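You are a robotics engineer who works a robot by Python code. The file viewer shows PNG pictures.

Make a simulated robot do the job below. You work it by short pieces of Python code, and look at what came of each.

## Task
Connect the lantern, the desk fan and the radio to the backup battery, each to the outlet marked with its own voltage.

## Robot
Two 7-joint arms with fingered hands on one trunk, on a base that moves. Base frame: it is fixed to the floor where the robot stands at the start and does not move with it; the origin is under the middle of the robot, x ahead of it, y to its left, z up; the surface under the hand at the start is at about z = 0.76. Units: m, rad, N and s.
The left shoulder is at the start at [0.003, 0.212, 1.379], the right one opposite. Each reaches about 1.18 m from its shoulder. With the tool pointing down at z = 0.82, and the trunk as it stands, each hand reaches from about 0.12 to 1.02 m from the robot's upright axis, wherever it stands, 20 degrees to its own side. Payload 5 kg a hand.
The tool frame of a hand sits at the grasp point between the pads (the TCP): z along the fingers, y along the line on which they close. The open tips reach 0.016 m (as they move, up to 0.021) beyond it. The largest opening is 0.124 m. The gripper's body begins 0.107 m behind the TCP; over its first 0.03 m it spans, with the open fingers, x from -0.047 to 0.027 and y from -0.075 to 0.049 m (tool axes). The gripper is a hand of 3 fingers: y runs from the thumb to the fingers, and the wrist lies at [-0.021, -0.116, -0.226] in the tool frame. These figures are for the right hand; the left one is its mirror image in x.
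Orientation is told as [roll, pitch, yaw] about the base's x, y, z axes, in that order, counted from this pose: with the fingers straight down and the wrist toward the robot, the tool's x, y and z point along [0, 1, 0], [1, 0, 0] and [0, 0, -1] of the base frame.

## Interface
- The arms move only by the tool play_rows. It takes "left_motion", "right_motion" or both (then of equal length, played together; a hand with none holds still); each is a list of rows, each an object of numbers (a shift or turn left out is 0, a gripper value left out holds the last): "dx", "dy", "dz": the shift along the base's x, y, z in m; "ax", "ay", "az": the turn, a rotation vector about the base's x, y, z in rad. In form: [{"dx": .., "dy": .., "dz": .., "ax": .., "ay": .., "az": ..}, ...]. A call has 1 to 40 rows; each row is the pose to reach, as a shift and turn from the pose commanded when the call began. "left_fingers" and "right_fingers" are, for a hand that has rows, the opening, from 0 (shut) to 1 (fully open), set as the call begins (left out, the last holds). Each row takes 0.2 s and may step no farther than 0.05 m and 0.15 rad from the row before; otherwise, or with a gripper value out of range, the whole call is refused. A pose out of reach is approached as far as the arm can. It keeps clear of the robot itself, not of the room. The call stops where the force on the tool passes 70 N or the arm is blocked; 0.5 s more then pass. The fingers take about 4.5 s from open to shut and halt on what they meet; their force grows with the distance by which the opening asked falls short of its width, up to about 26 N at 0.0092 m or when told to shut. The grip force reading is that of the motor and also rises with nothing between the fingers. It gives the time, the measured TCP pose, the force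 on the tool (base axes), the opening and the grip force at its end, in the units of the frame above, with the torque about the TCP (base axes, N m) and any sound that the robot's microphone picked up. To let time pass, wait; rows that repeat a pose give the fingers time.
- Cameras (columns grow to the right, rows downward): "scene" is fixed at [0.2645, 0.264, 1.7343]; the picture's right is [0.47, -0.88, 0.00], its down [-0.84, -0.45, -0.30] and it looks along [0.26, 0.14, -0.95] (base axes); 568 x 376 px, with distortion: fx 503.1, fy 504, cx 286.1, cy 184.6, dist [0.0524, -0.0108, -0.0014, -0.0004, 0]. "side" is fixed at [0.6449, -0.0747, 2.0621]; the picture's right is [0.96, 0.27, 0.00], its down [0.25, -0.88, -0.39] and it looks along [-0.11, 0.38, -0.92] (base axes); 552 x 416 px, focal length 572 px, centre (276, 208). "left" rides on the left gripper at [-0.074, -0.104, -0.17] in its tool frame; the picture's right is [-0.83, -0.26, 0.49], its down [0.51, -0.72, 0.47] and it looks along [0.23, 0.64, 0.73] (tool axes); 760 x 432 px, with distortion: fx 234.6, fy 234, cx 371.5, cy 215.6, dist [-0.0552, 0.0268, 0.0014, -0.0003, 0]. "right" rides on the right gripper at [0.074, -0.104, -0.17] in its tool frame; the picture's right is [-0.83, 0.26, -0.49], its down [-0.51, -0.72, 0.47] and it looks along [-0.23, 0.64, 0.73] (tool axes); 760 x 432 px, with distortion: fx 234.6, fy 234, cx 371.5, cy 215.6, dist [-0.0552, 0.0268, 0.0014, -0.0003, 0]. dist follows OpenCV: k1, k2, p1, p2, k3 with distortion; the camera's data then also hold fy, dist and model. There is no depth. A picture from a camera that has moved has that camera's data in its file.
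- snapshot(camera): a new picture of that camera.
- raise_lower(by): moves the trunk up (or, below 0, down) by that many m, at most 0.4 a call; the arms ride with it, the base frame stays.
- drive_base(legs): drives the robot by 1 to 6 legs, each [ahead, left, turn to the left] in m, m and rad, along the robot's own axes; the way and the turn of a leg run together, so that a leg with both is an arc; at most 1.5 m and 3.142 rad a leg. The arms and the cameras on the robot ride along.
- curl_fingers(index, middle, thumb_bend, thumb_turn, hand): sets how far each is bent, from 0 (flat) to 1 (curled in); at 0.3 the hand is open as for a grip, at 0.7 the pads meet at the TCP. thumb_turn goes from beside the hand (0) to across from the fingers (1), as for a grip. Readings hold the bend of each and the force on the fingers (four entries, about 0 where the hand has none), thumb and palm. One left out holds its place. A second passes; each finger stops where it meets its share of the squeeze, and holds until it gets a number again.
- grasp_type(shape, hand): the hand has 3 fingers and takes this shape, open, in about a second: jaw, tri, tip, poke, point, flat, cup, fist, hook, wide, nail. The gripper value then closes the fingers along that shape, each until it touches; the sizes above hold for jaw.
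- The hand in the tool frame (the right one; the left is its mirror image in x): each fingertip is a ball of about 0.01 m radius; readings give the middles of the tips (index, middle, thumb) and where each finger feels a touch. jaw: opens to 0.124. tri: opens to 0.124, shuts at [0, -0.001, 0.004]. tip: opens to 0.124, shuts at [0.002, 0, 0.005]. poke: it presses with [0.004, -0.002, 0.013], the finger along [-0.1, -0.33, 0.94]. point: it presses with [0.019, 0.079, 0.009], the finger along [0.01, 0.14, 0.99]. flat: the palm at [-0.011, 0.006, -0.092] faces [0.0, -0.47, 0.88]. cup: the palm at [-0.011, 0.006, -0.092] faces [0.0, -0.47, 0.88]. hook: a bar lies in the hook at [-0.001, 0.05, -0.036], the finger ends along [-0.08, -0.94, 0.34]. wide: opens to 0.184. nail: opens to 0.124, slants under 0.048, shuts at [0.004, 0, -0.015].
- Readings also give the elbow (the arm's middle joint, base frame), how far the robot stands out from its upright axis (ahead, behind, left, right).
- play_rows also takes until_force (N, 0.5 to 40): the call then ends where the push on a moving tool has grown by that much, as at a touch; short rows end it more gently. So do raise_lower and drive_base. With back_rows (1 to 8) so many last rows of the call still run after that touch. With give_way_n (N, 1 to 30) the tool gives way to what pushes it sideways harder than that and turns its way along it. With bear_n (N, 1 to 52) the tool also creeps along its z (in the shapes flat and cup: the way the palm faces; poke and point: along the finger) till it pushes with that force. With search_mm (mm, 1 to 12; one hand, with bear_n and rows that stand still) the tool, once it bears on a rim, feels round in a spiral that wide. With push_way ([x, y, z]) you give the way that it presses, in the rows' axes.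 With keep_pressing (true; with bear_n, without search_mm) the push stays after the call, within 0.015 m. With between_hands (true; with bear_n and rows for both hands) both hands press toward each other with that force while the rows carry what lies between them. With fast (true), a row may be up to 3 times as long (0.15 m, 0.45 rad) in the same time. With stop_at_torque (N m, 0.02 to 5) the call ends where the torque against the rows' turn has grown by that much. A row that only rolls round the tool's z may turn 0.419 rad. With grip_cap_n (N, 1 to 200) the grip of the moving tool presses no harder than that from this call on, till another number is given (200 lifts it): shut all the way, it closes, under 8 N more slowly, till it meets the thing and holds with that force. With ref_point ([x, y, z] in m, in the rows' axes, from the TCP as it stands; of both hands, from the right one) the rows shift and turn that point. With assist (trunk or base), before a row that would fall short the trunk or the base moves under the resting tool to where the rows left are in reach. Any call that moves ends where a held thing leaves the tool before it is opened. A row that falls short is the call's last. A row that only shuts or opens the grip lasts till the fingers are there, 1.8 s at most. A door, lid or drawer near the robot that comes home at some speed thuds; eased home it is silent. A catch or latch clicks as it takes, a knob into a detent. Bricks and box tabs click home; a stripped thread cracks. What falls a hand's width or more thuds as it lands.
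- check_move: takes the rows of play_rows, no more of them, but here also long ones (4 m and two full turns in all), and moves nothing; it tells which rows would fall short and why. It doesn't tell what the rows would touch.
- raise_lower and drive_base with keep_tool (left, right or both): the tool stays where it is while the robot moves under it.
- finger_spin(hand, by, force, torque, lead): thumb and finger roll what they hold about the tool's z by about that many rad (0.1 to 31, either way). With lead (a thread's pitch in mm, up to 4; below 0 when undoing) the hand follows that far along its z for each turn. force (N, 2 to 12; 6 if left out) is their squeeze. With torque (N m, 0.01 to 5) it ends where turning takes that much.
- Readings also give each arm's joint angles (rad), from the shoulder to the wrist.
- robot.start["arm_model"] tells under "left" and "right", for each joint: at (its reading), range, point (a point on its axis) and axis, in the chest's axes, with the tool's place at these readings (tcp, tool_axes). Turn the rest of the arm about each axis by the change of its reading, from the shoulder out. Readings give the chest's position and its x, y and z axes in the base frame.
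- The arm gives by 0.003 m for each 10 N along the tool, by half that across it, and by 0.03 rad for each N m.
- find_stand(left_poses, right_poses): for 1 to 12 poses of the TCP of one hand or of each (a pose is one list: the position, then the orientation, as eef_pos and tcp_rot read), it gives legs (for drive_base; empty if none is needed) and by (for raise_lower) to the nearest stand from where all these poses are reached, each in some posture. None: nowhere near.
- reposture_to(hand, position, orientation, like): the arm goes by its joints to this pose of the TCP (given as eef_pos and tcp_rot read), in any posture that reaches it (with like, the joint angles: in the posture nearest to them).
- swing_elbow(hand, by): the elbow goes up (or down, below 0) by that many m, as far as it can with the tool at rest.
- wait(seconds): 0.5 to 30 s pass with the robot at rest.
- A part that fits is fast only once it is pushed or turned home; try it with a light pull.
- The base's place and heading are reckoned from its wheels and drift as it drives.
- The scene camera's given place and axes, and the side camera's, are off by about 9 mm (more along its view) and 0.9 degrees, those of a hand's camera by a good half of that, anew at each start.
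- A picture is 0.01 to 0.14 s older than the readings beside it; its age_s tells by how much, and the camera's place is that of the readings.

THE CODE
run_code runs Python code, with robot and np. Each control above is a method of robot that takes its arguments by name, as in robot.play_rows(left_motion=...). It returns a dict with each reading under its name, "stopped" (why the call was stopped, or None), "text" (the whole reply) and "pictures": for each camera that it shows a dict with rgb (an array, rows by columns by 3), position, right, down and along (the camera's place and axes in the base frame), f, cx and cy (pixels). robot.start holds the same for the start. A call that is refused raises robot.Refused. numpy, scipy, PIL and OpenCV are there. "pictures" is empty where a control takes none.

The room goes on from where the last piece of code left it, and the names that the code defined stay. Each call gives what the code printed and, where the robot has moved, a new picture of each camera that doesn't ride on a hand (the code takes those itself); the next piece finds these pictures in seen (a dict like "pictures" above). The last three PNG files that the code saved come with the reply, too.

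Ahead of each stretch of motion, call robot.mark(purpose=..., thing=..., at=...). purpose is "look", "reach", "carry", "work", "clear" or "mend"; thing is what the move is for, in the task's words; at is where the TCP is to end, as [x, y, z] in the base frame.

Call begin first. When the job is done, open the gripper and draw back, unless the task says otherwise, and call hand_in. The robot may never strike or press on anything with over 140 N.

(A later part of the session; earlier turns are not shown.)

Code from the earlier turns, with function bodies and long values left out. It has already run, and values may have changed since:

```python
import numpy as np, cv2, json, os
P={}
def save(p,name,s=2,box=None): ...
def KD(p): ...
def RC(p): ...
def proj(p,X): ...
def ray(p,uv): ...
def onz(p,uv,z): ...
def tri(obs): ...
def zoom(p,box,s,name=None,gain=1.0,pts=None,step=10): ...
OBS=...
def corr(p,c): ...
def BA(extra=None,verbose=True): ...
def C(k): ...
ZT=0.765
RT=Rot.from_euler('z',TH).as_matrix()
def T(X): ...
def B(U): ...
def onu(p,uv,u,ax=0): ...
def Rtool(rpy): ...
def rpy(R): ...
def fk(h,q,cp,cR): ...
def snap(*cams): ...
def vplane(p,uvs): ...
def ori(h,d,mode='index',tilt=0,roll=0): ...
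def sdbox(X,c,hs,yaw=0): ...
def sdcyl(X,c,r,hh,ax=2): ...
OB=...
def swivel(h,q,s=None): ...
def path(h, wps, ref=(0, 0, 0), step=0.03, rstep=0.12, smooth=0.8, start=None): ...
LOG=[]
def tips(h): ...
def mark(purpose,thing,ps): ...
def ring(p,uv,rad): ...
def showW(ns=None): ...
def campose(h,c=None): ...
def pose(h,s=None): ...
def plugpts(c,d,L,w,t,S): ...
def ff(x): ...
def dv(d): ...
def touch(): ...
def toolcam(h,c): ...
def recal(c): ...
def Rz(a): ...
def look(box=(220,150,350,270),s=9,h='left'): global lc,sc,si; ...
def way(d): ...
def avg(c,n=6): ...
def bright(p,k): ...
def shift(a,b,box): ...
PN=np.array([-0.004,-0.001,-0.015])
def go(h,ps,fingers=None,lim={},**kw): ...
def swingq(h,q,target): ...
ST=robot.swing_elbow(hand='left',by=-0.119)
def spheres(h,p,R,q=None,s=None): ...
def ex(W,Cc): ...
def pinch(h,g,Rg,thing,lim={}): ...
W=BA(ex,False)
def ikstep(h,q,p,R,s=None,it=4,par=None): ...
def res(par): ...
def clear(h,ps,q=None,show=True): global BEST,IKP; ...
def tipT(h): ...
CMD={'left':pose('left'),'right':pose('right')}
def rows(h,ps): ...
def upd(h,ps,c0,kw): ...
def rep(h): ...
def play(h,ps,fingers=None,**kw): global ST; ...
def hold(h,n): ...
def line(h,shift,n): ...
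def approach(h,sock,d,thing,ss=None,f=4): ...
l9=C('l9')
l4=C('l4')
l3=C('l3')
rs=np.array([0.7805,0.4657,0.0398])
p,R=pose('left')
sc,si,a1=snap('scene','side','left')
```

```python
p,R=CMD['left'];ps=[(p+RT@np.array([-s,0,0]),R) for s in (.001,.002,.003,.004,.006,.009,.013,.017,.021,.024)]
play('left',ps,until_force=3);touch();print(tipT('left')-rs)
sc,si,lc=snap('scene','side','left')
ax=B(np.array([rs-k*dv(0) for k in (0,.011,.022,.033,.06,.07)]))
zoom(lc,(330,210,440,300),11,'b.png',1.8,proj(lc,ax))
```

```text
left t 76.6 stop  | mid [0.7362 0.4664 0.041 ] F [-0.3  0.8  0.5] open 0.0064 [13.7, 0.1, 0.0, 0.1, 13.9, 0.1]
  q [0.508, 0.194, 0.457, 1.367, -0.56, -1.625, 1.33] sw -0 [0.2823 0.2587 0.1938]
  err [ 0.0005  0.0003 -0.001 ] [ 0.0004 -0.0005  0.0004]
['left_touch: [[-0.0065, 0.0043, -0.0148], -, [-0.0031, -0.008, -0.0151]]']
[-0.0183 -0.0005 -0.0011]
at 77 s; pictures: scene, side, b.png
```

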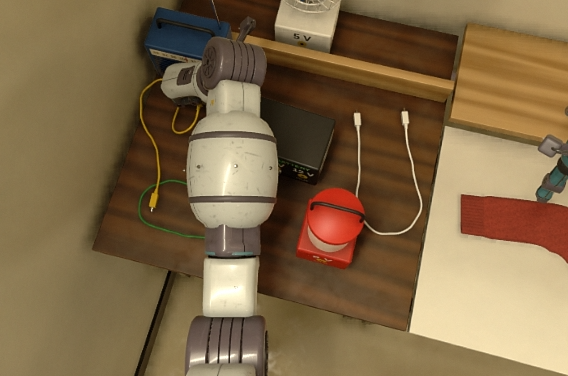

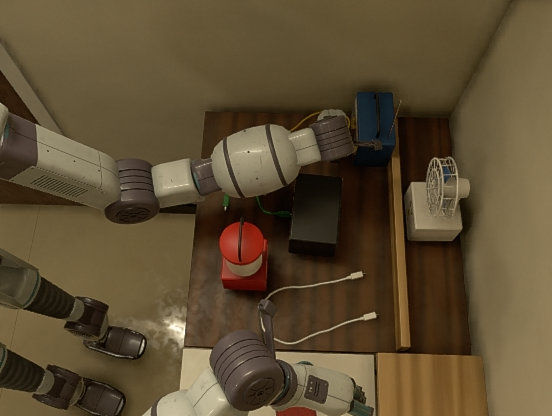

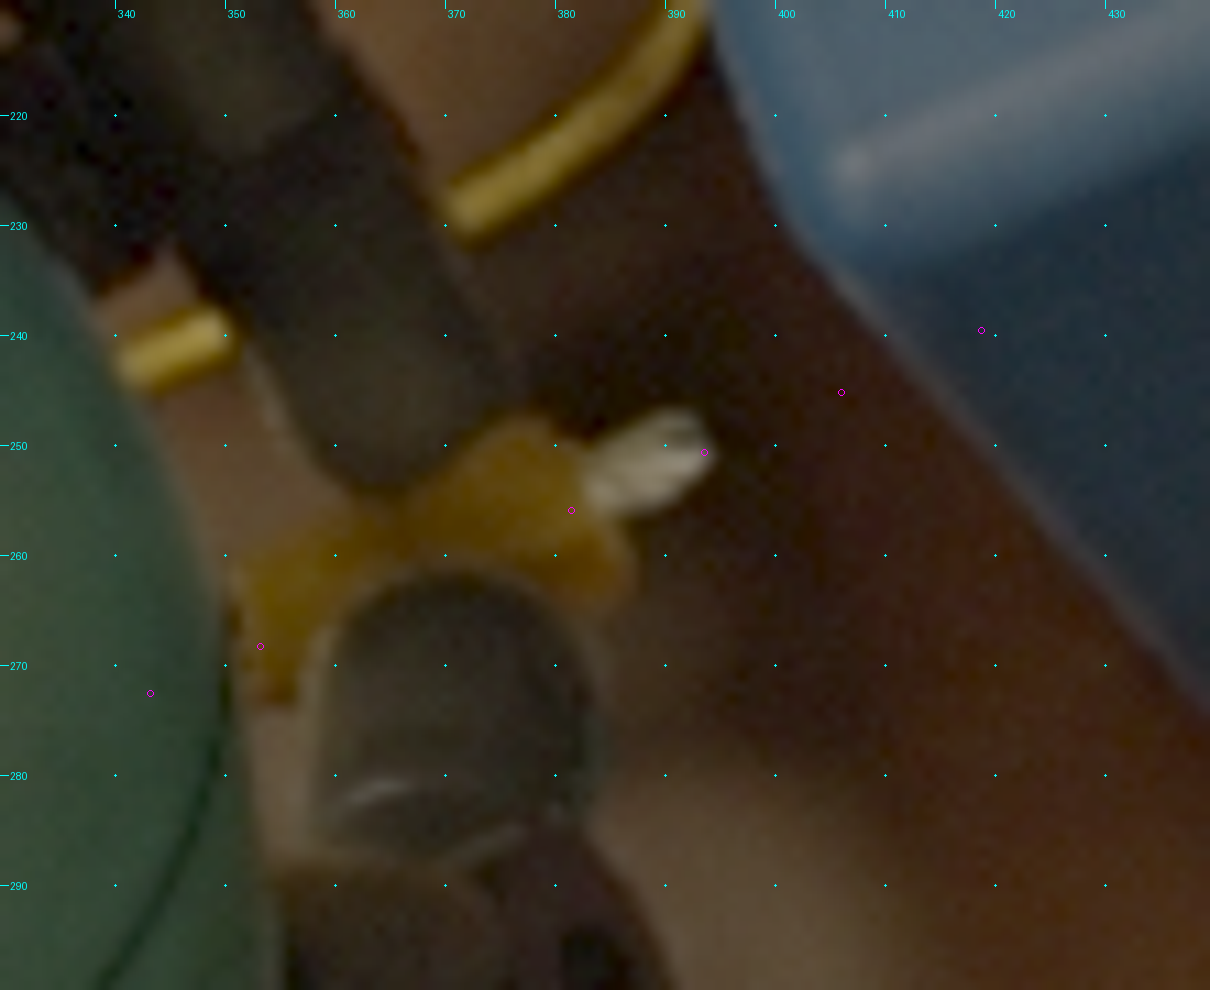

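```python
print('corner l9',T(onz(l9,(452,183.3),ZT-.002)),T(onz(l9,(418,111.7),ZT+.117)),'now',T(onz(lc,(407,224.5),ZT+.117)))
tc=toolcam('left',lc);TIP=onz(tc,(393.3,249.8),-0.013);print(TIP)
rs=np.array([0.781,0.466,0.0387])
Ri=ori('left',0,roll=-2,tilt=3)@Rz(-4)
ps=[(B(rs-s*dv(0))-R_@TIP,R_) for s,R_ in [(.017,ori('left',0,roll=1,tilt=3)@Rz(-4)),(.011,Ri),(.006,Ri),(.003,Ri)]]
mark('mend','yellow cable plug into the radio',ps);go('left',ps,lim={'radio':0},grip_cap_n=24);touch()
play('left',hold('left',2),bear_n=12,push_way=way(0),search_mm=4);touch();print(tipT('left')-rs)
sc,si,a1=snap('scene','side','left');zoom(a1,(320,190,450,310),8,'b.png',1.8)
p,R=pose('left');print(np.array(ST['left_force'])@R,np.array(ST['left_moment'])@R)
```

```text
corner l9 [ 0.7833  0.4365 -0.002 ] [0.7828 0.4374 0.117 ] now [0.788  0.4379 0.117 ]
[-0.0266 -0.0041 -0.013 ]
4 rows {'wall': (0.063, 'ipip', 0), 'table': (0.03, 'itip', 0), 'bat': (0.045, 'tmcp', 1), 'lan': (0.025, 'fore0.2', 3), 'radio': (0.01, 'tb', 3)} q [ 0.53  0.2   0.4   1.29 -0.65 -1.59  1.39] sw 1 [0.2943 0.2587 0.2005] j6min -1.61
4 rows {'wall': (0.063, 'ipip', 0), 'table': (0.03, 'itip', 0), 'bat': (0.045, 'tmcp', 1), 'lan': (0.035, 'fore0.2', 3), 'radio': (0.01, 'tb', 3)} q [ 0.52  0.24  0.35  1.29 -0.6  -1.61  1.43] sw 5 [0.2916 0.2735 0.2011] j6min -1.62
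left t 77.6 stop  | mid [0.7564 0.4651 0.0396] F [-0.9  0.1 -0.1] open 0.0061 [23.5, 0.0, 0.1, 0.0, 24.5, 0.0]
  q [0.538, 0.202, 0.396, 1.288, -0.651, -1.59, 1.395] sw 1 [0.2957 0.2573 0.201 ]
  err [ 0.     -0.0004 -0.0009] [-0.0011  0.002  -0.001 ]
['left_touch: [[-0.0043, 0.0041, -0.0133], -, [-0.004, -0.0082, -0.0146]]']
left t 87.1 stop stopped in row 2 (left hand): it sank and bears again, or is held from two  | mid [0.7715 0.4634 0.0408] F [-3.2  0.9  0.4] open 0.0061 [21.3, 0.0, 0.0, 0.0, 30.5, 0.1]
  q [0.531, 0.197, 0.398, 1.295, -0.646, -1.517, 1.421] sw 1 [0.2925 0.2555 0.1992]
   ['the left tool went since the first touch: [0.0107, 0.0001, 0.0011]', 'heard: snap']
  err [ 0.0167 -0.0016  0.    ] [ 0.0097 -0.0698 -0.0273]
['left_touch: [[-0.0048, 0.0054, -0.0134], -, [-0.0048, -0.0081, -0.0128]]', 'the left tool went since the first touch: [0.0107, 0.0001, 0.0011]']
[ 0.0126 -0.0025  0.0015]
[ 3.0638  1.0553 -0.7478] [-0.0042  0.0419 -0.0181]
at 87 s; pictures: scene, side, b.png
```

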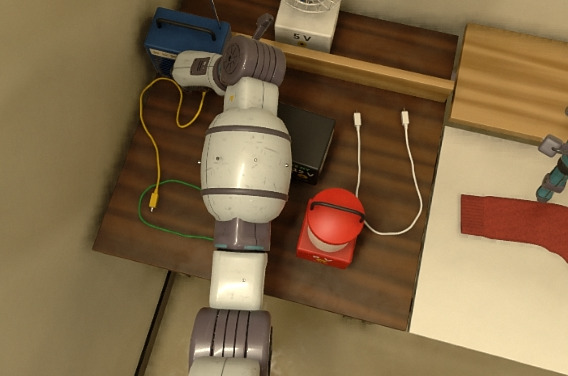

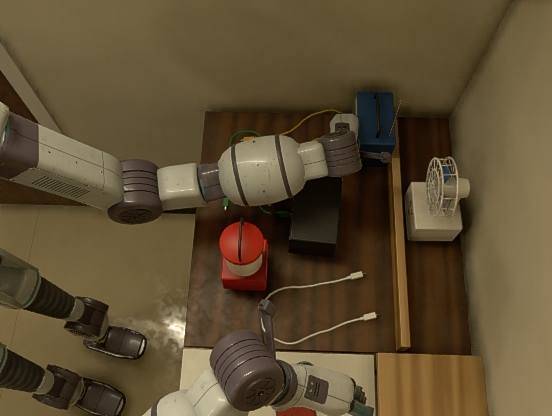

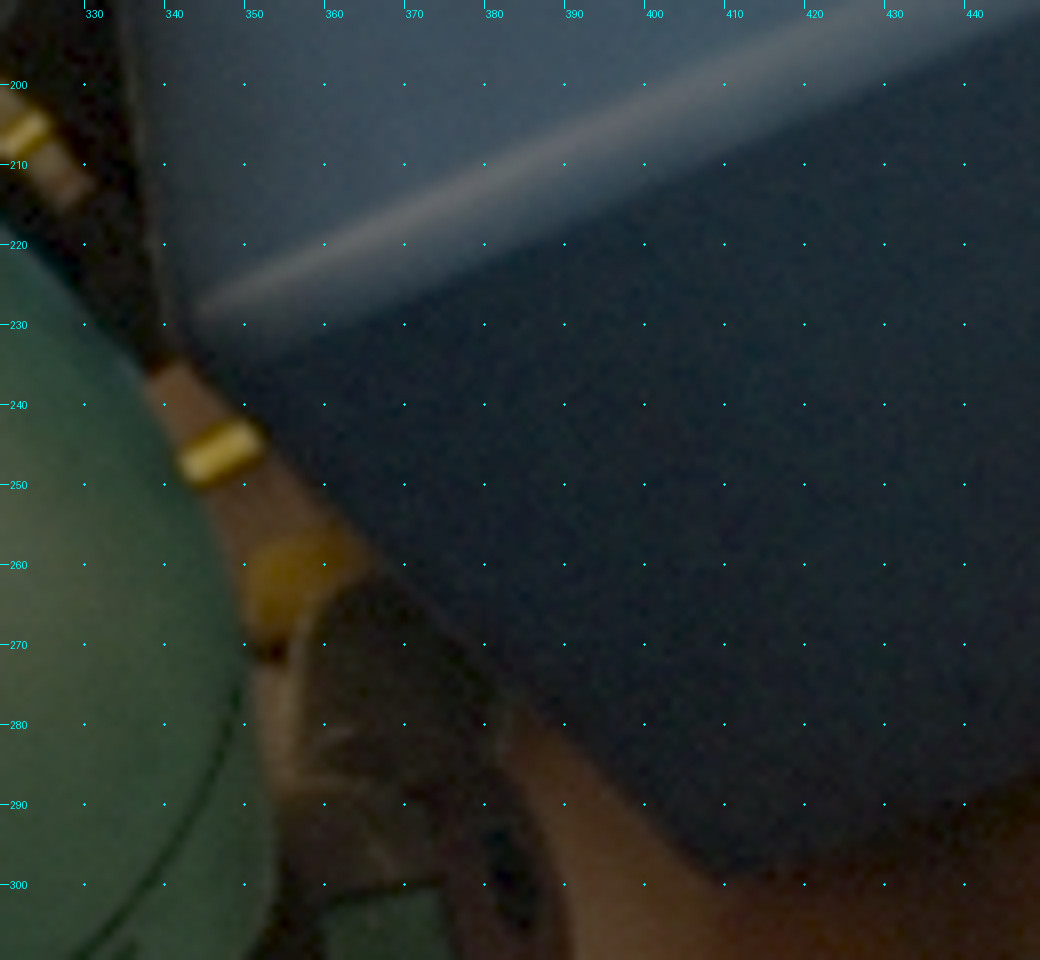

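```python
for h,s0,ps_,s1 in LOG:
    if 'heard' in s1['text']:print(s1['time'],[l for l in s1['text'].split('\n') if 'heard' in l])
print(ST['stopped'])
CMD['left']=(CMD['left'][0],pose('left')[1])
ps=line('left',[-0.003,0,0],3);mark('work','light pull on the plug in the radio',ps)
play('left',ps);touch();print(tipT('left')-rs)
si=snap('side');print(shift(P['side'],si,(352,85,398,108)))
```

```text
87.1 ['heard: snap']
stopped in row 2 (left hand): it sank and bears again, or is held from two sides; the commanded pose is now the measured one
left t 87.9 stop  | mid [0.7698 0.4636 0.0411] F [2.4 0.3 0.1] open 0.0061 [21.6, 0.0, 0.1, 0.0, 29.5, 0.0]
  q [0.511, 0.234, 0.344, 1.3, -0.593, -1.543, 1.457] sw 5 [0.2876 0.2729 0.1986]
  err [-0.0001  0.0001  0.0005] [ 0.0007 -0.001   0.0009]
['left_touch: [[-0.0055, 0.0043, -0.0145], -, [-0.0063, -0.0078, -0.0131]]']
[ 0.0103 -0.0027  0.002 ]
[0.3543 0.4915]
at 88 s; pictures: scene, side
```

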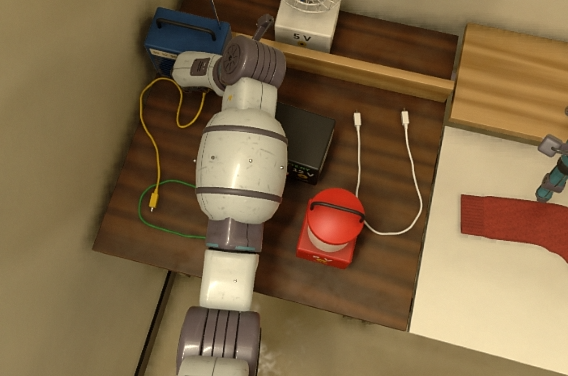

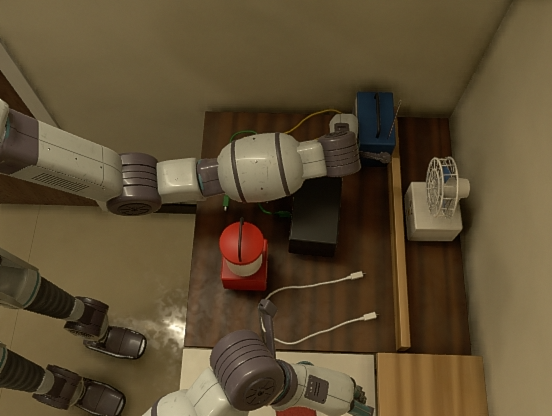

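```python
ps=line('left',[0.001,0,0],1);mark('clear','yellow cable plug',ps);play('left',ps,0.19);touch()
X,e=tri([(C('si0'),(283.5,213.6)),(C('sc0'),(272.8,176)),(C('l7'),(438,200))]);g9=T(X);print(g9,e)
b9=T(W['B9'])+0.003*dv(-4);print(b9,(b9-g9)@Rz(-4))
p,R=CMD['left'];m=T(p+R@PN)
R9=ori('left',-4,roll=33,tilt=12)@Rz(-4);up9=-(R9[:,2]@RT)
g=g9-0.005*dv(-4)+0.002*up9
wps=[(m+[-0.008,0,0.04],R),((0.69,0.43,0.135),ori('left',-2,roll=15,tilt=8)),((0.59,0.345,0.13),R9),(g+up9*0.035,R9)]
ps=path('left',wps,PN,start=CMD['left']);q=clear('left',ps)
```

```text
left t 88.6 stop  | mid [0.7701 0.4639 0.039 ] F [ 0.9 -0.   1.2] open 0.0079 [1.4, 0.0, 0.0, 0.0, 1.8, 0.1]
  q [0.513, 0.234, 0.346, 1.3, -0.592, -1.543, 1.456] sw 5 [0.2879 0.2726 0.1991]
  err [-0.0005 -0.0001 -0.0007] [-0.0007 -0.0025  0.0008]
['left_touch: [[-0.0058, 0.0048, -0.0147], -, [-0.0025, -0.0077, -0.0153]]']
[0.6126 0.2828 0.0365] [np.float64(0.0001659454912744518), np.float64(0.00020373153754370783), np.float64(3.990779761761156e-05)]
[0.6321 0.2803 0.0374] [ 0.0196 -0.0011  0.0009]
13 rows {'wall': (0.067, 'ipip', 0), 'table': (0.044, 'ttip', 0), 'bat': (0.021, 'tip', 12), 'lan': (0.035, 'fore0.2', 0), 'radio': (0.006, 'idip', 0)} q [ 0.3  -0.1   0.61  1.91 -0.2  -1.85  1.24] sw -12 [0.1609 0.1517 0.1483] j6min -1.97
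13 rows {'wall': (0.067, 'ipip', 0), 'table': (0.044, 'ttip', 0), 'bat': (0.021, 'tip', 12), 'lan': (0.038, 'fore0.3', 0), 'radio': (0.006, 'idip', 0)} q [ 0.15  0.17  0.38  1.91  0.11 -1.87  1.59] sw 10 [0.1276 0.2853 0.1461] j6min -1.99
at 89 s; pictures: scene, side
```

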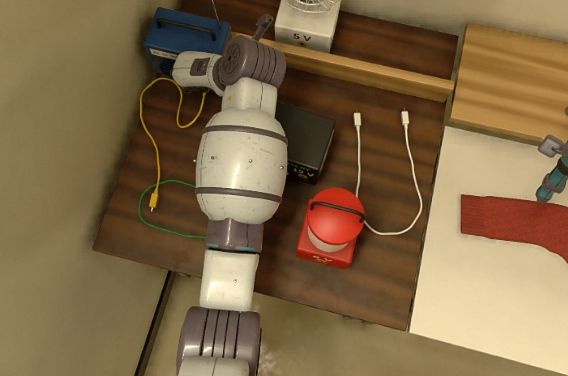

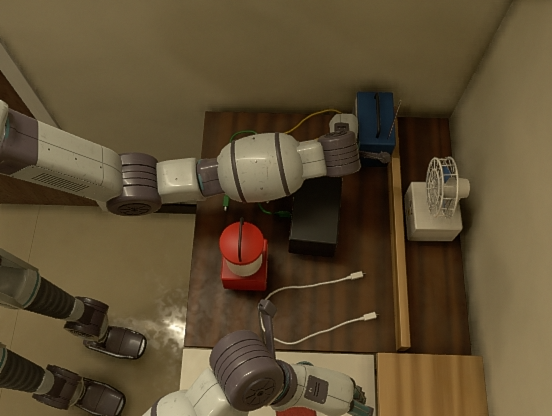

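```python
ps=hold('left',3)+ps
mark('mend','green cable plug in the 9 V outlet',ps);go('left',ps,0.19,lim={'radio':-.004})
sc,si,lc=snap('scene','side','left')
zoom(lc,(320,190,450,320),8,'a.png',1.8,proj(lc,B(np.array([g9,b9]))))
zoom(si,(230,105,400,240),7,'b.png',1.6,proj(si,B(np.array([g9,b9,rs]))))
zoom(sc,(130,55,260,220),7,'c.png',1.6)
```

```text
16 rows {'wall': (0.067, 'ipip', 0), 'table': (0.03, 'ttip', 0), 'bat': (0.021, 'tip', 15), 'lan': (0.034, 'fore0.2', 2), 'radio': (0.002, 'idip', 0)} q [ 0.3  -0.1   0.61  1.91 -0.2  -1.85  1.24] sw -12 [0.1609 0.1517 0.1483] j6min -1.97
16 rows {'wall': (0.067, 'ipip', 0), 'table': (0.03, 'ttip', 0), 'bat': (0.021, 'tip', 15), 'lan': (0.034, 'fore0.2', 0), 'radio': (0.002, 'idip', 0)} q [ 0.15  0.17  0.38  1.91  0.11 -1.87  1.59] sw 10 [0.1275 0.2855 0.1462] j6min -1.99
left t 92.4 stop  | mid [0.6006 0.304  0.0673] F [ 0.3 -0.1 -0.2] open 0.024 [0.1, 0.1, 0.0, 0.1, 0.0, 0.1]
  q [0.222, 0.037, 0.489, 1.915, -0.051, -1.876, 1.412] sw -1 [0.1421 0.2187 0.1416]
  err [-0.0001  0.0003  0.0006] [-0.0001  0.0001 -0.0042]
at 92 s; pictures: scene, side, a.png, b.png, c.png
```

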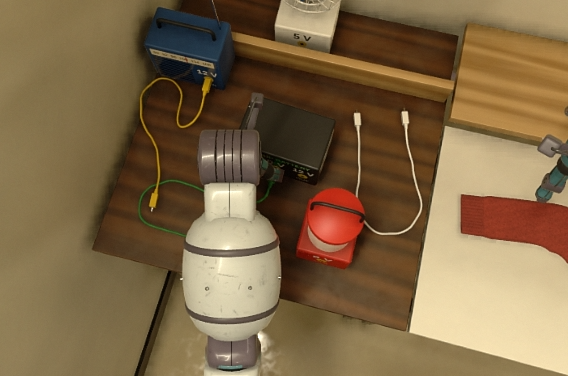

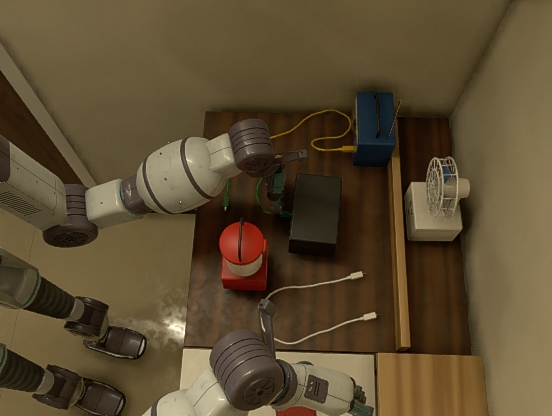

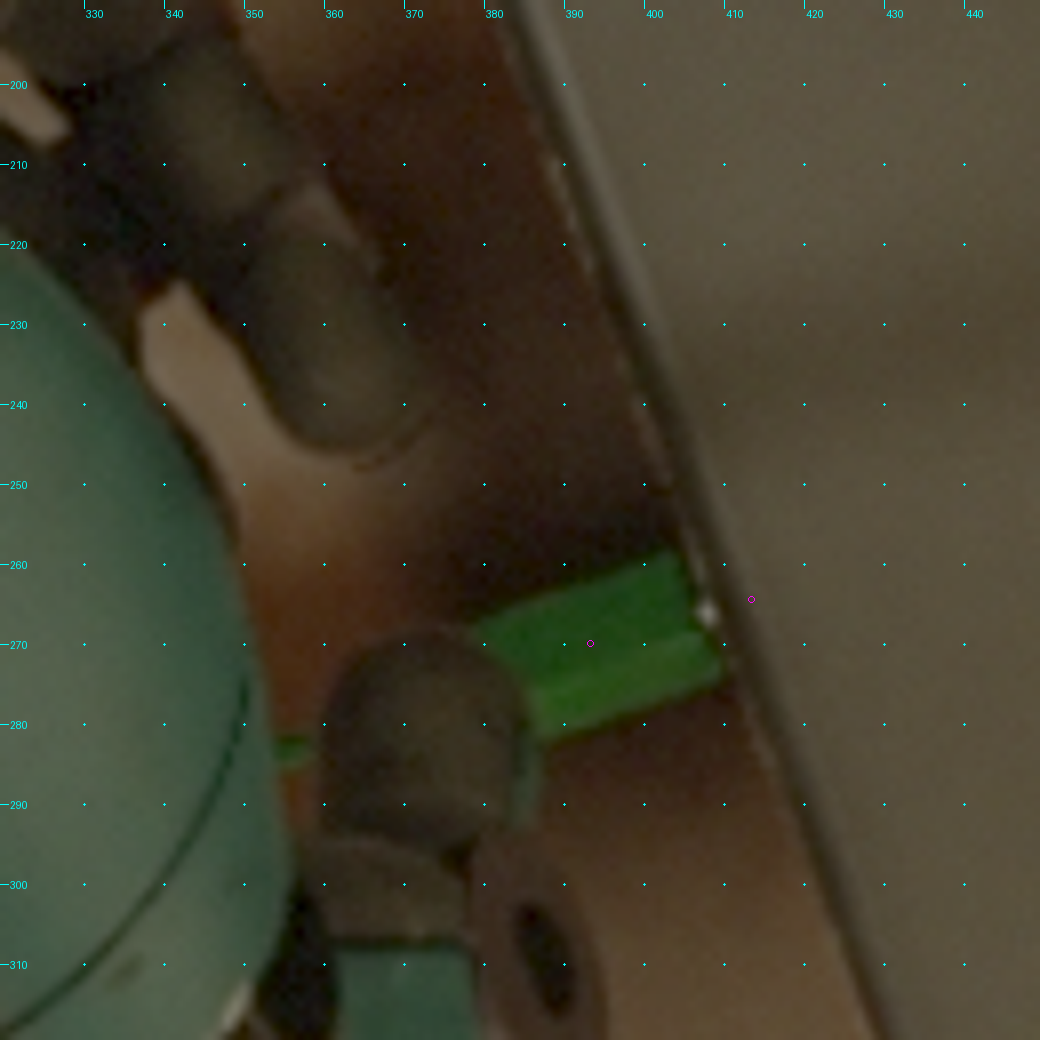

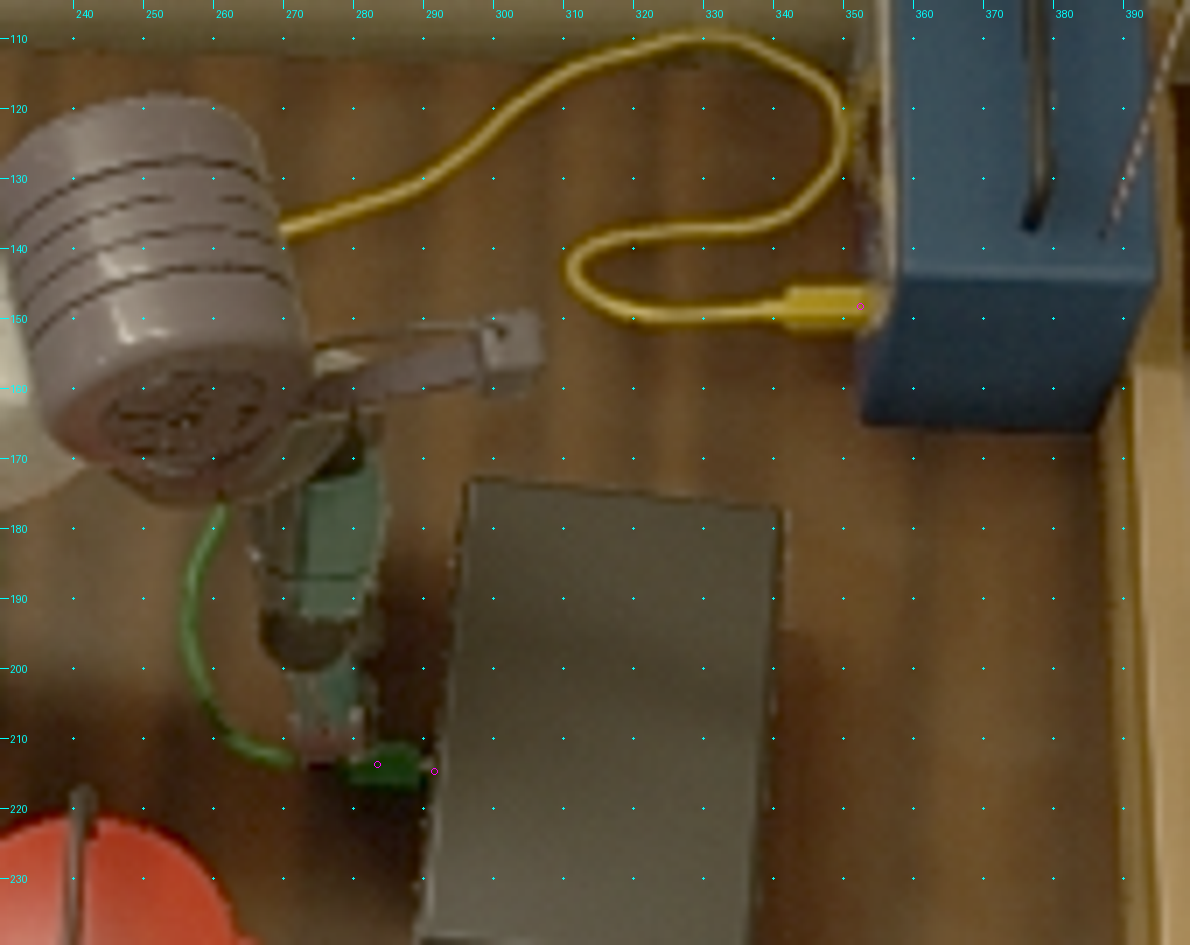

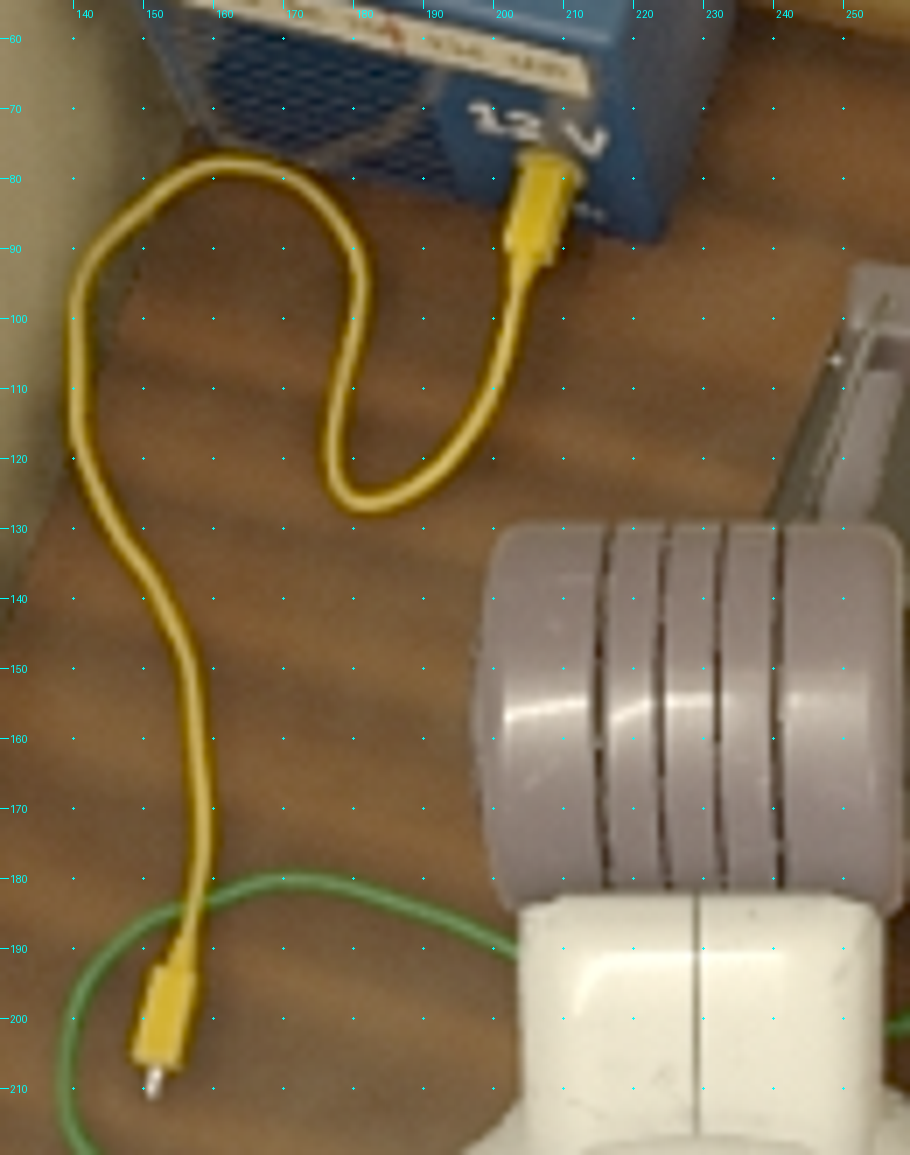

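```python
g=g9-0.0045*dv(-4)+0.002*up9+[0,-0.0008,0]
ps=path('left',[(g,R9)],PN,step=0.012,start=CMD['left'])
mark('mend','green cable plug in the 9 V outlet',ps);go('left',ps,lim={'bat':.005});touch()
play('left',hold('left',1),0.0,grip_cap_n=20);touch()
lc=snap('left');zoom(lc,(320,190,450,320),7,'a.png',1.8)
p,R=pose('left');TIP=(B(g9+0.0235*dv(-4))-p)@R;print(TIP)
```

```text
4 rows {'table': (0.019, 'idip', 3), 'bat': (0.012, 'tip', 3), 'lan': (0.044, 'tip', 3)} q [ 0.21  0.01  0.46  1.86 -0.07 -1.81  1.44] sw -2 [0.1357 0.2048 0.1403] j6min -1.86
4 rows {'table': (0.019, 'idip', 3), 'bat': (0.012, 'tip', 3), 'lan': (0.044, 'tip', 3)} q [ 0.2   0.04  0.44  1.86 -0.04 -1.81  1.47] sw -0 [0.1328 0.2186 0.14  ] j6min -1.86
left t 93.7 stop  | mid [0.6068 0.2835 0.0366] F [-0.2 -0.7  0.1] open 0.024 [0.0, 0.0, 0.0, 0.0, 0.0, 0.1]
  q [0.173, 0.099, 0.382, 1.866, 0.024, -1.813, 1.555] sw 5 [0.1275 0.249  0.1411]
  err [-0.0004 -0.0003 -0.0014] [0.0018 0.0007 0.0053]
[]
left t 95.4 stop  | mid [0.6072 0.2851 0.041 ] F [-1.7  0.6  0.4] open 0.0064 [18.3, 0.0, 0.1, 0.1, 16.3, 0.0]
  q [0.173, 0.099, 0.384, 1.866, 0.026, -1.813, 1.553] sw 5 [0.1275 0.2491 0.1412]
  err [-0.0015  0.0011  0.0017] [0.0001 0.0017 0.0058]
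['left_touch: [[-0.0062, 0.0051, -0.0135], -, [-0.0042, -0.0084, -0.0135]]']
[-0.0327 -0.0026 -0.0056]
at 95 s; pictures: scene, side, a.png
```

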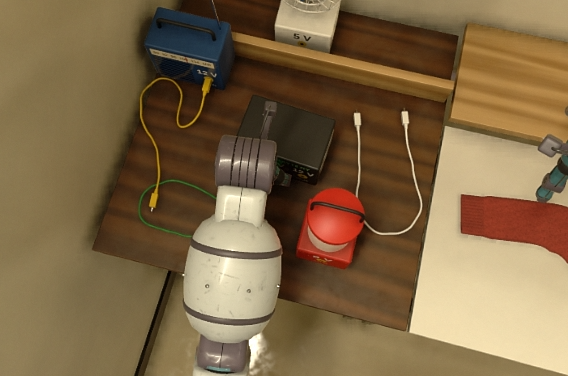

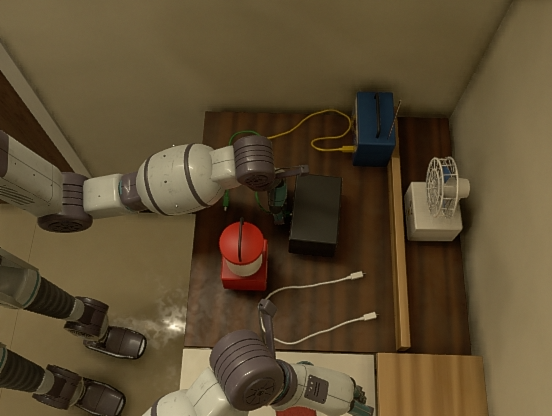

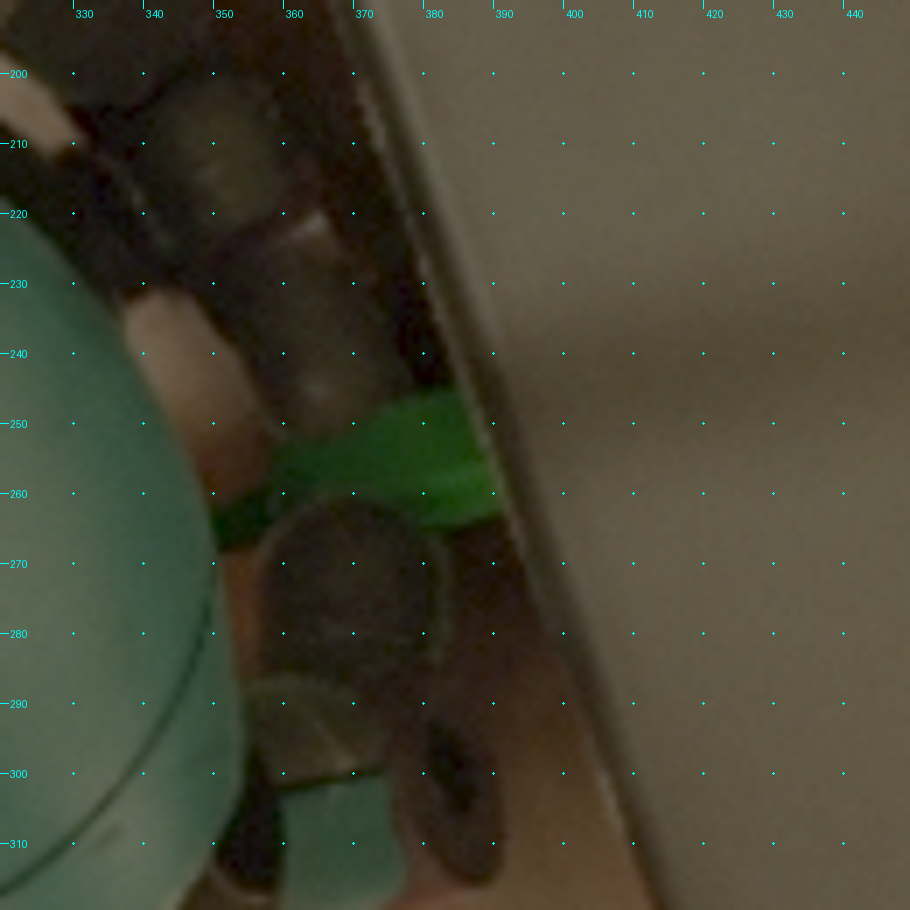

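```python
def fm(h):
    p,R=pose(h);print('tool F,M',np.array(ST[h+'_force'])@R,np.array(ST[h+'_moment'])@R)
ps=line('left',dv(-4)*0.010,10);mark('mend','press the green plug home',ps)
play('left',ps,until_force=11);touch();print((tipT('left')-b9)@Rz(-4));fm('left')
sa=avg('side',2);print(shift(P['side'],sa,(282,228,345,262)))
zoom(bright(sa,2.5),(265,195,305,230),22,'b.png',1.5,None,5)
lc=snap('left');zoom(lc,(320,190,450,320),7,'a.png',1.8)
```

```text
left t 97.7 stop  | mid [0.615  0.2837 0.0403] F [-10.4   3.   -0.3] open 0.0064 [19.1, 0.0, 0.0, 0.0, 17.0, 0.0]
  q [0.14, 0.246, 0.26, 1.845, 0.171, -1.794, 1.724] sw 16 [0.1285 0.3148 0.153 ]
   ['heard: snap']
  err [-0.0024  0.0009  0.0012] [-0.0015  0.0002  0.0061]
['left_touch: [[-0.0058, 0.0055, -0.0145], -, [-0.0028, -0.0071, -0.0149]]']
[ 0.0129  0.0009 -0.0013]
tool F,M [ 9.925   2.8474 -3.2057] [-0.015  -0.2075 -0.064 ]
[2.9269 0.7716]
at 98 s; pictures: scene, side, b.png, a.png
```

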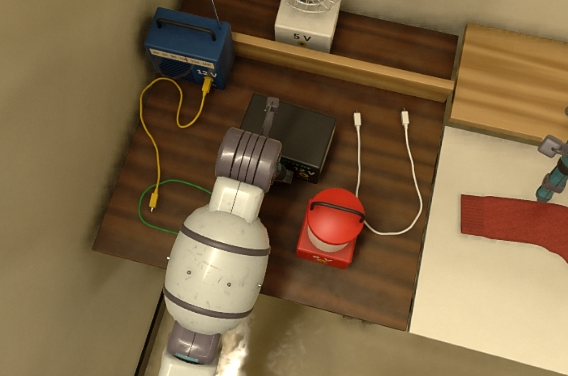

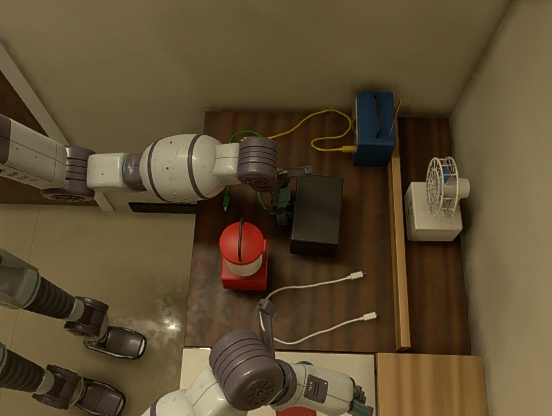

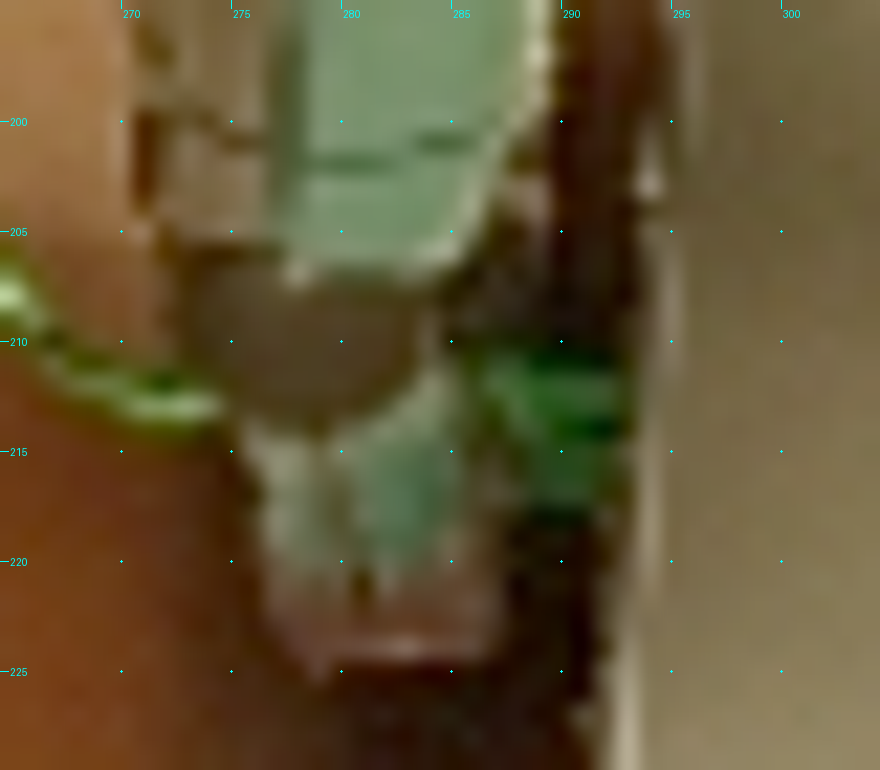

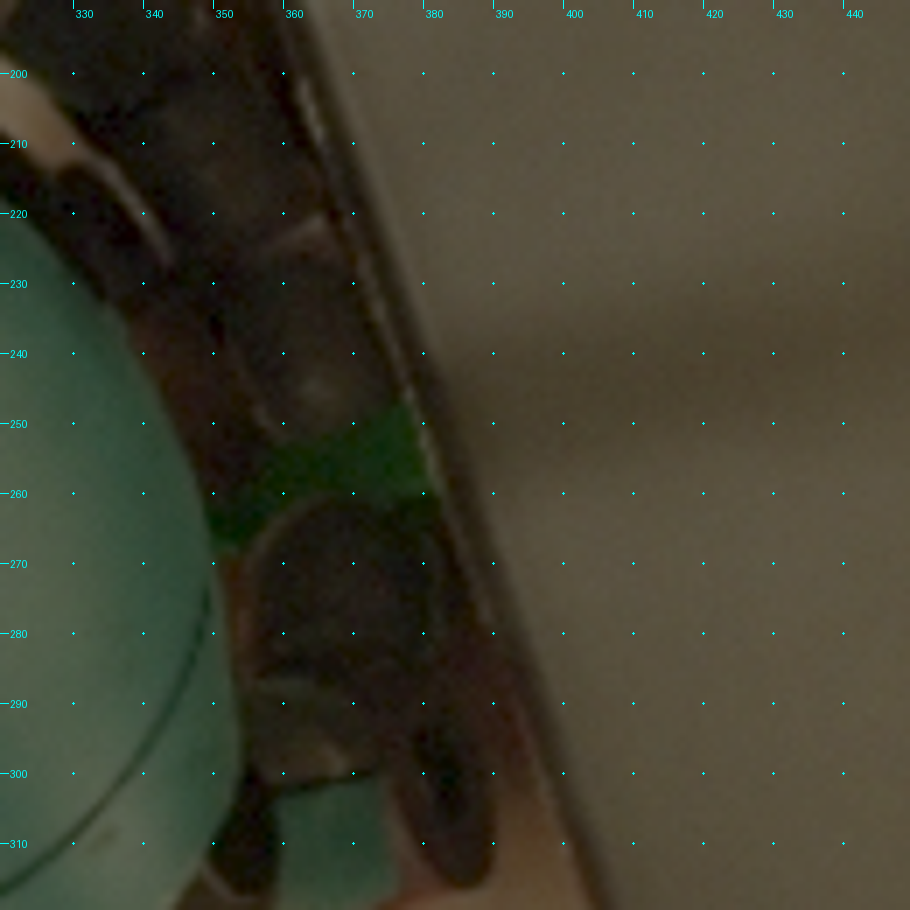

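```python
ps=line('left',-dv(-4)*0.0045,3);mark('work','light pull on the green plug',ps)
play('left',ps);print((tipT('left')-b9)@Rz(-4))
ps=line('left',dv(-4)*0.001,1)*3;mark('clear','green cable plug',ps);play('left',ps,0.19);touch()
p,R=CMD['left'];m=T(p+R@PN)
RY=ori('left',-179,'middle',tilt=23)
wps=[(m+up9*0.04,R),((0.555,0.40,0.14),ori('left',-2,roll=12,tilt=-6))]
ps=path('left',wps,PN,start=CMD['left']);q=clear('left',ps)
PT=np.array([-0.002,0,0.005])
ps2=path('left',[((0.517,0.502,0.04),RY)],PT,start=ps[-1]);q=clear('left',ps2,q)
```

```text
left t 98.5 stop  | mid [0.6144 0.2829 0.0386] F [-1.3  2.9  0.1] open 0.0064 [19.5, 0.1, 0.0, 0.0, 16.4, 0.1]
  q [0.136, 0.244, 0.262, 1.85, 0.171, -1.794, 1.723] sw 16 [0.127  0.3153 0.152 ]
  err [ 0.0006 -0.0005 -0.0002] [-0.0012 -0.0006  0.0073]
[ 0.0116 -0.0003 -0.0028]
left t 99.6 stop  | mid [0.6149 0.2826 0.0382] F [ 0.3 -0.8  0.5] open 0.0245 [0.0, 0.0, 0.1, 0.0, 0.1, 0.0]
  q [0.138, 0.246, 0.26, 1.847, 0.171, -1.792, 1.721] sw 16 [0.1278 0.3157 0.1523]
  err [ 0.0013 -0.0006  0.0002] [-0.0013  0.0003  0.0033]
[]
7 rows {'table': (0.03, 'idip', 0), 'bat': (0.009, 'tip', 0), 'lan': (0.052, 'tip', 0)} q [ 0.12  0.54  0.18  1.98  0.11 -2.18  1.56] sw 34 [0.1524 0.4398 0.2066] j6min -2.18
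7 rows {'table': (0.03, 'idip', 0), 'bat': (0.009, 'tip', 0), 'lan': (0.052, 'tip', 0)} q [ 0.12  0.58  0.16  1.98  0.16 -2.17  1.61] sw 37 [0.153  0.4554 0.2162] j6min -2.17
6 rows {'wall': (0.03, 'ipip', 5), 'table': (0.048, 'itip', 5)} q [ 0.1   0.69  0.04  1.69  0.09 -2.16  1.53] sw 49 [0.1579 0.4946 0.2452] j6min -2.17
6 rows {'wall': (0.03, 'ipip', 5), 'table': (0.048, 'itip', 5)} q [ 0.1   0.67  0.05  1.69  0.06 -2.16  1.51] sw 47 [0.1565 0.4876 0.2394] j6min -2.17
at 100 s; pictures: scene, side
```

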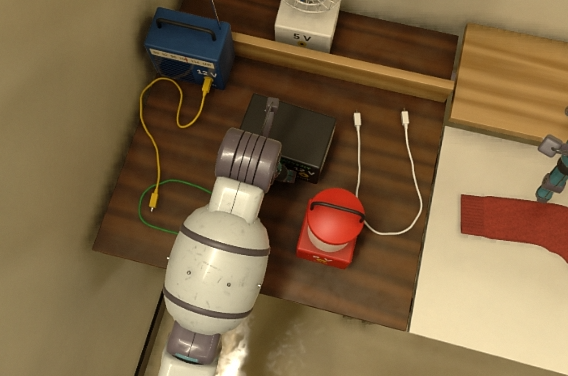

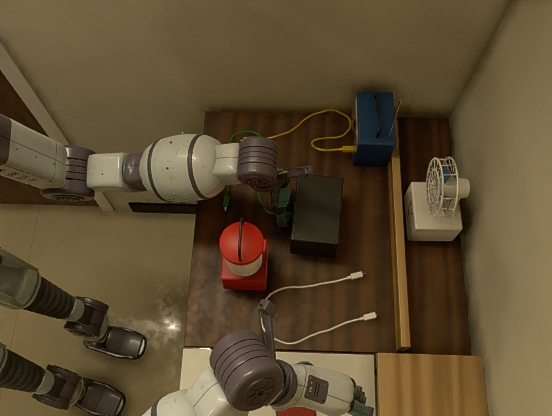

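```python
BAT=np.array([0.691,0.276,0.047])
def ikto(h,ps,sw,q=None):
    q=np.array(ST[h+'_joint angles'] if q is None else q)
    for p,R in ps:q=ikstep(h,q,p,R,par=[1,0,0])
    return swingq(h,q,sw)
def qclear(h,qs,show=True):
    cp=np.array(ST['chest position']);cR=np.array(ST['chest axes']).T;best={};o='right' if h=='left' else 'left'
    No,Xo,ro=spheres(o,*pose(o),ST[o+'_joint angles'])
    for i,q in enumerate(qs):
        _,_,p,R=fk(h,q,cp,cR);N,X,r=spheres(h,p,R,q)
        D={k:f(X)-r for k,f in OB.items()};D['other']=(np.linalg.norm(X[:,None]-Xo[None],axis=2)-ro).min(1)-r
        for k,d in D.items():
            j=d.argmin()
            if k not in best or d[j]<best[k][0]:best[k]=(round(float(d[j]),3),N[j],i)
    if show:
        sw=swivel(h,qs[-1]);print({k:v for k,v in best.items() if v[0]<.08},qs[-1].round(2),'sw %.0f'%sw[0],sw[1])
    return best
psA=path('left',[(m+up9*0.075+[0,0.01,0],R)],PN,start=CMD['left']);qA=clear('left',psA)
psB=path('left',[((0.52,0.45,0.12),RY)],PT,start=psA[-1])
for sw in (0,-15,-30):
    qB=ikto('left',psB,sw,qA);qclear('left',[qA+t*(qB-qA) for t in np.linspace(0,1,10)])
    psC=path('left',[((0.517,0.502,0.04),RY),((0.517,0.502,0.005),RY)],PT,start=psB[-1]);qC=clear('left',psC,qB)
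```

```text
4 rows {'table': (0.029, 'idip', 0), 'bat': (0.012, 'tip', 0), 'lan': (0.053, 'tip', 0)} q [ 0.13  0.31  0.35  1.94  0.25 -1.91  1.68] sw 19 [0.1329 0.3485 0.1623] j6min -1.91
4 rows {'table': (0.029, 'idip', 0), 'bat': (0.012, 'tip', 0), 'lan': (0.053, 'tip', 0)} q [ 0.12  0.34  0.33  1.94  0.28 -1.9   1.71] sw 21 [0.1313 0.3622 0.1667] j6min -1.90
{'bat': (0.031, 'itip', 1), 'lan': (0.059, 'fore0.3', 9)} [ 0.33  0.11  0.47  1.84 -0.86 -2.11  0.76] sw 0 [0.1986 0.2418 0.1571]
6 rows {'wall': (0.03, 'ipip', 5), 'table': (0.013, 'itip', 5), 'bat': (0.039, 'cam', 5), 'lan': (0.062, 'fore0.3', 0)} q [ 0.28  0.11  0.56  1.63 -0.76 -1.87  0.91] sw 1 [0.1733 0.2497 0.1506] j6min -2.08
6 rows {'wall': (0.03, 'ipip', 5), 'table': (0.013, 'itip', 5), 'bat': (0.039, 'cam', 5), 'lan': (0.065, 'fore0.3', 0)} q [ 0.23  0.19  0.47  1.63 -0.65 -1.94  0.99] sw 8 [0.1618 0.2886 0.1532] j6min -2.09
{'bat': (0.024, 'itip', 1), 'lan': (0.025, 'fore0.3', 9)} [ 0.43 -0.05  0.63  1.84 -1.07 -1.93  0.63] sw -15 [0.2242 0.1572 0.167 ]
6 rows {'wall': (0.03, 'ipip', 5), 'table': (0.013, 'itip', 5), 'bat': (0.039, 'cam', 5), 'lan': (0.027, 'fore0.3', 0)} q [ 0.38 -0.02  0.73  1.63 -0.95 -1.74  0.79] sw -13 [0.2018 0.1806 0.1573] j6min -1.91
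6 rows {'wall': (0.03, 'ipip', 5), 'table': (0.013, 'itip', 5), 'bat': (0.039, 'cam', 5), 'lan': (0.029, 'fore0.3', 0)} q [ 0.3   0.07  0.6   1.63 -0.81 -1.84  0.87] sw -3 [0.1798 0.2312 0.1509] j6min -1.93
{'wall': (0.07, 'ipip', 7), 'bat': (0.017, 'itip', 1), 'lan': (0.001, 'fore0.3', 9)} [ 0.57 -0.21  0.82  1.84 -1.24 -1.73  0.54] sw -30 [0.2592 0.0786 0.198 ]
6 rows {'wall': (0.03, 'ipip', 5), 'table': (0.013, 'itip', 5), 'bat': (0.039, 'cam', 5), 'lan': (0.001, 'fore0.3', 1)} q [ 0.51 -0.14  0.92  1.63 -1.12 -1.57  0.69] sw -28 [0.2398 0.1169 0.1794] j6min -1.72
6 rows {'wall': (0.03, 'ipip', 5), 'table': (0.013, 'itip', 5), 'bat': (0.039, 'cam', 5), 'lan': (0.003, 'fore0.3', 0)} q [ 0.39 -0.04  0.75  1.63 -0.97 -1.72  0.78] sw -15 [0.2052 0.174  0.1587] j6min -1.74
at 100 s; pictures: none, as the robot has not moved
```

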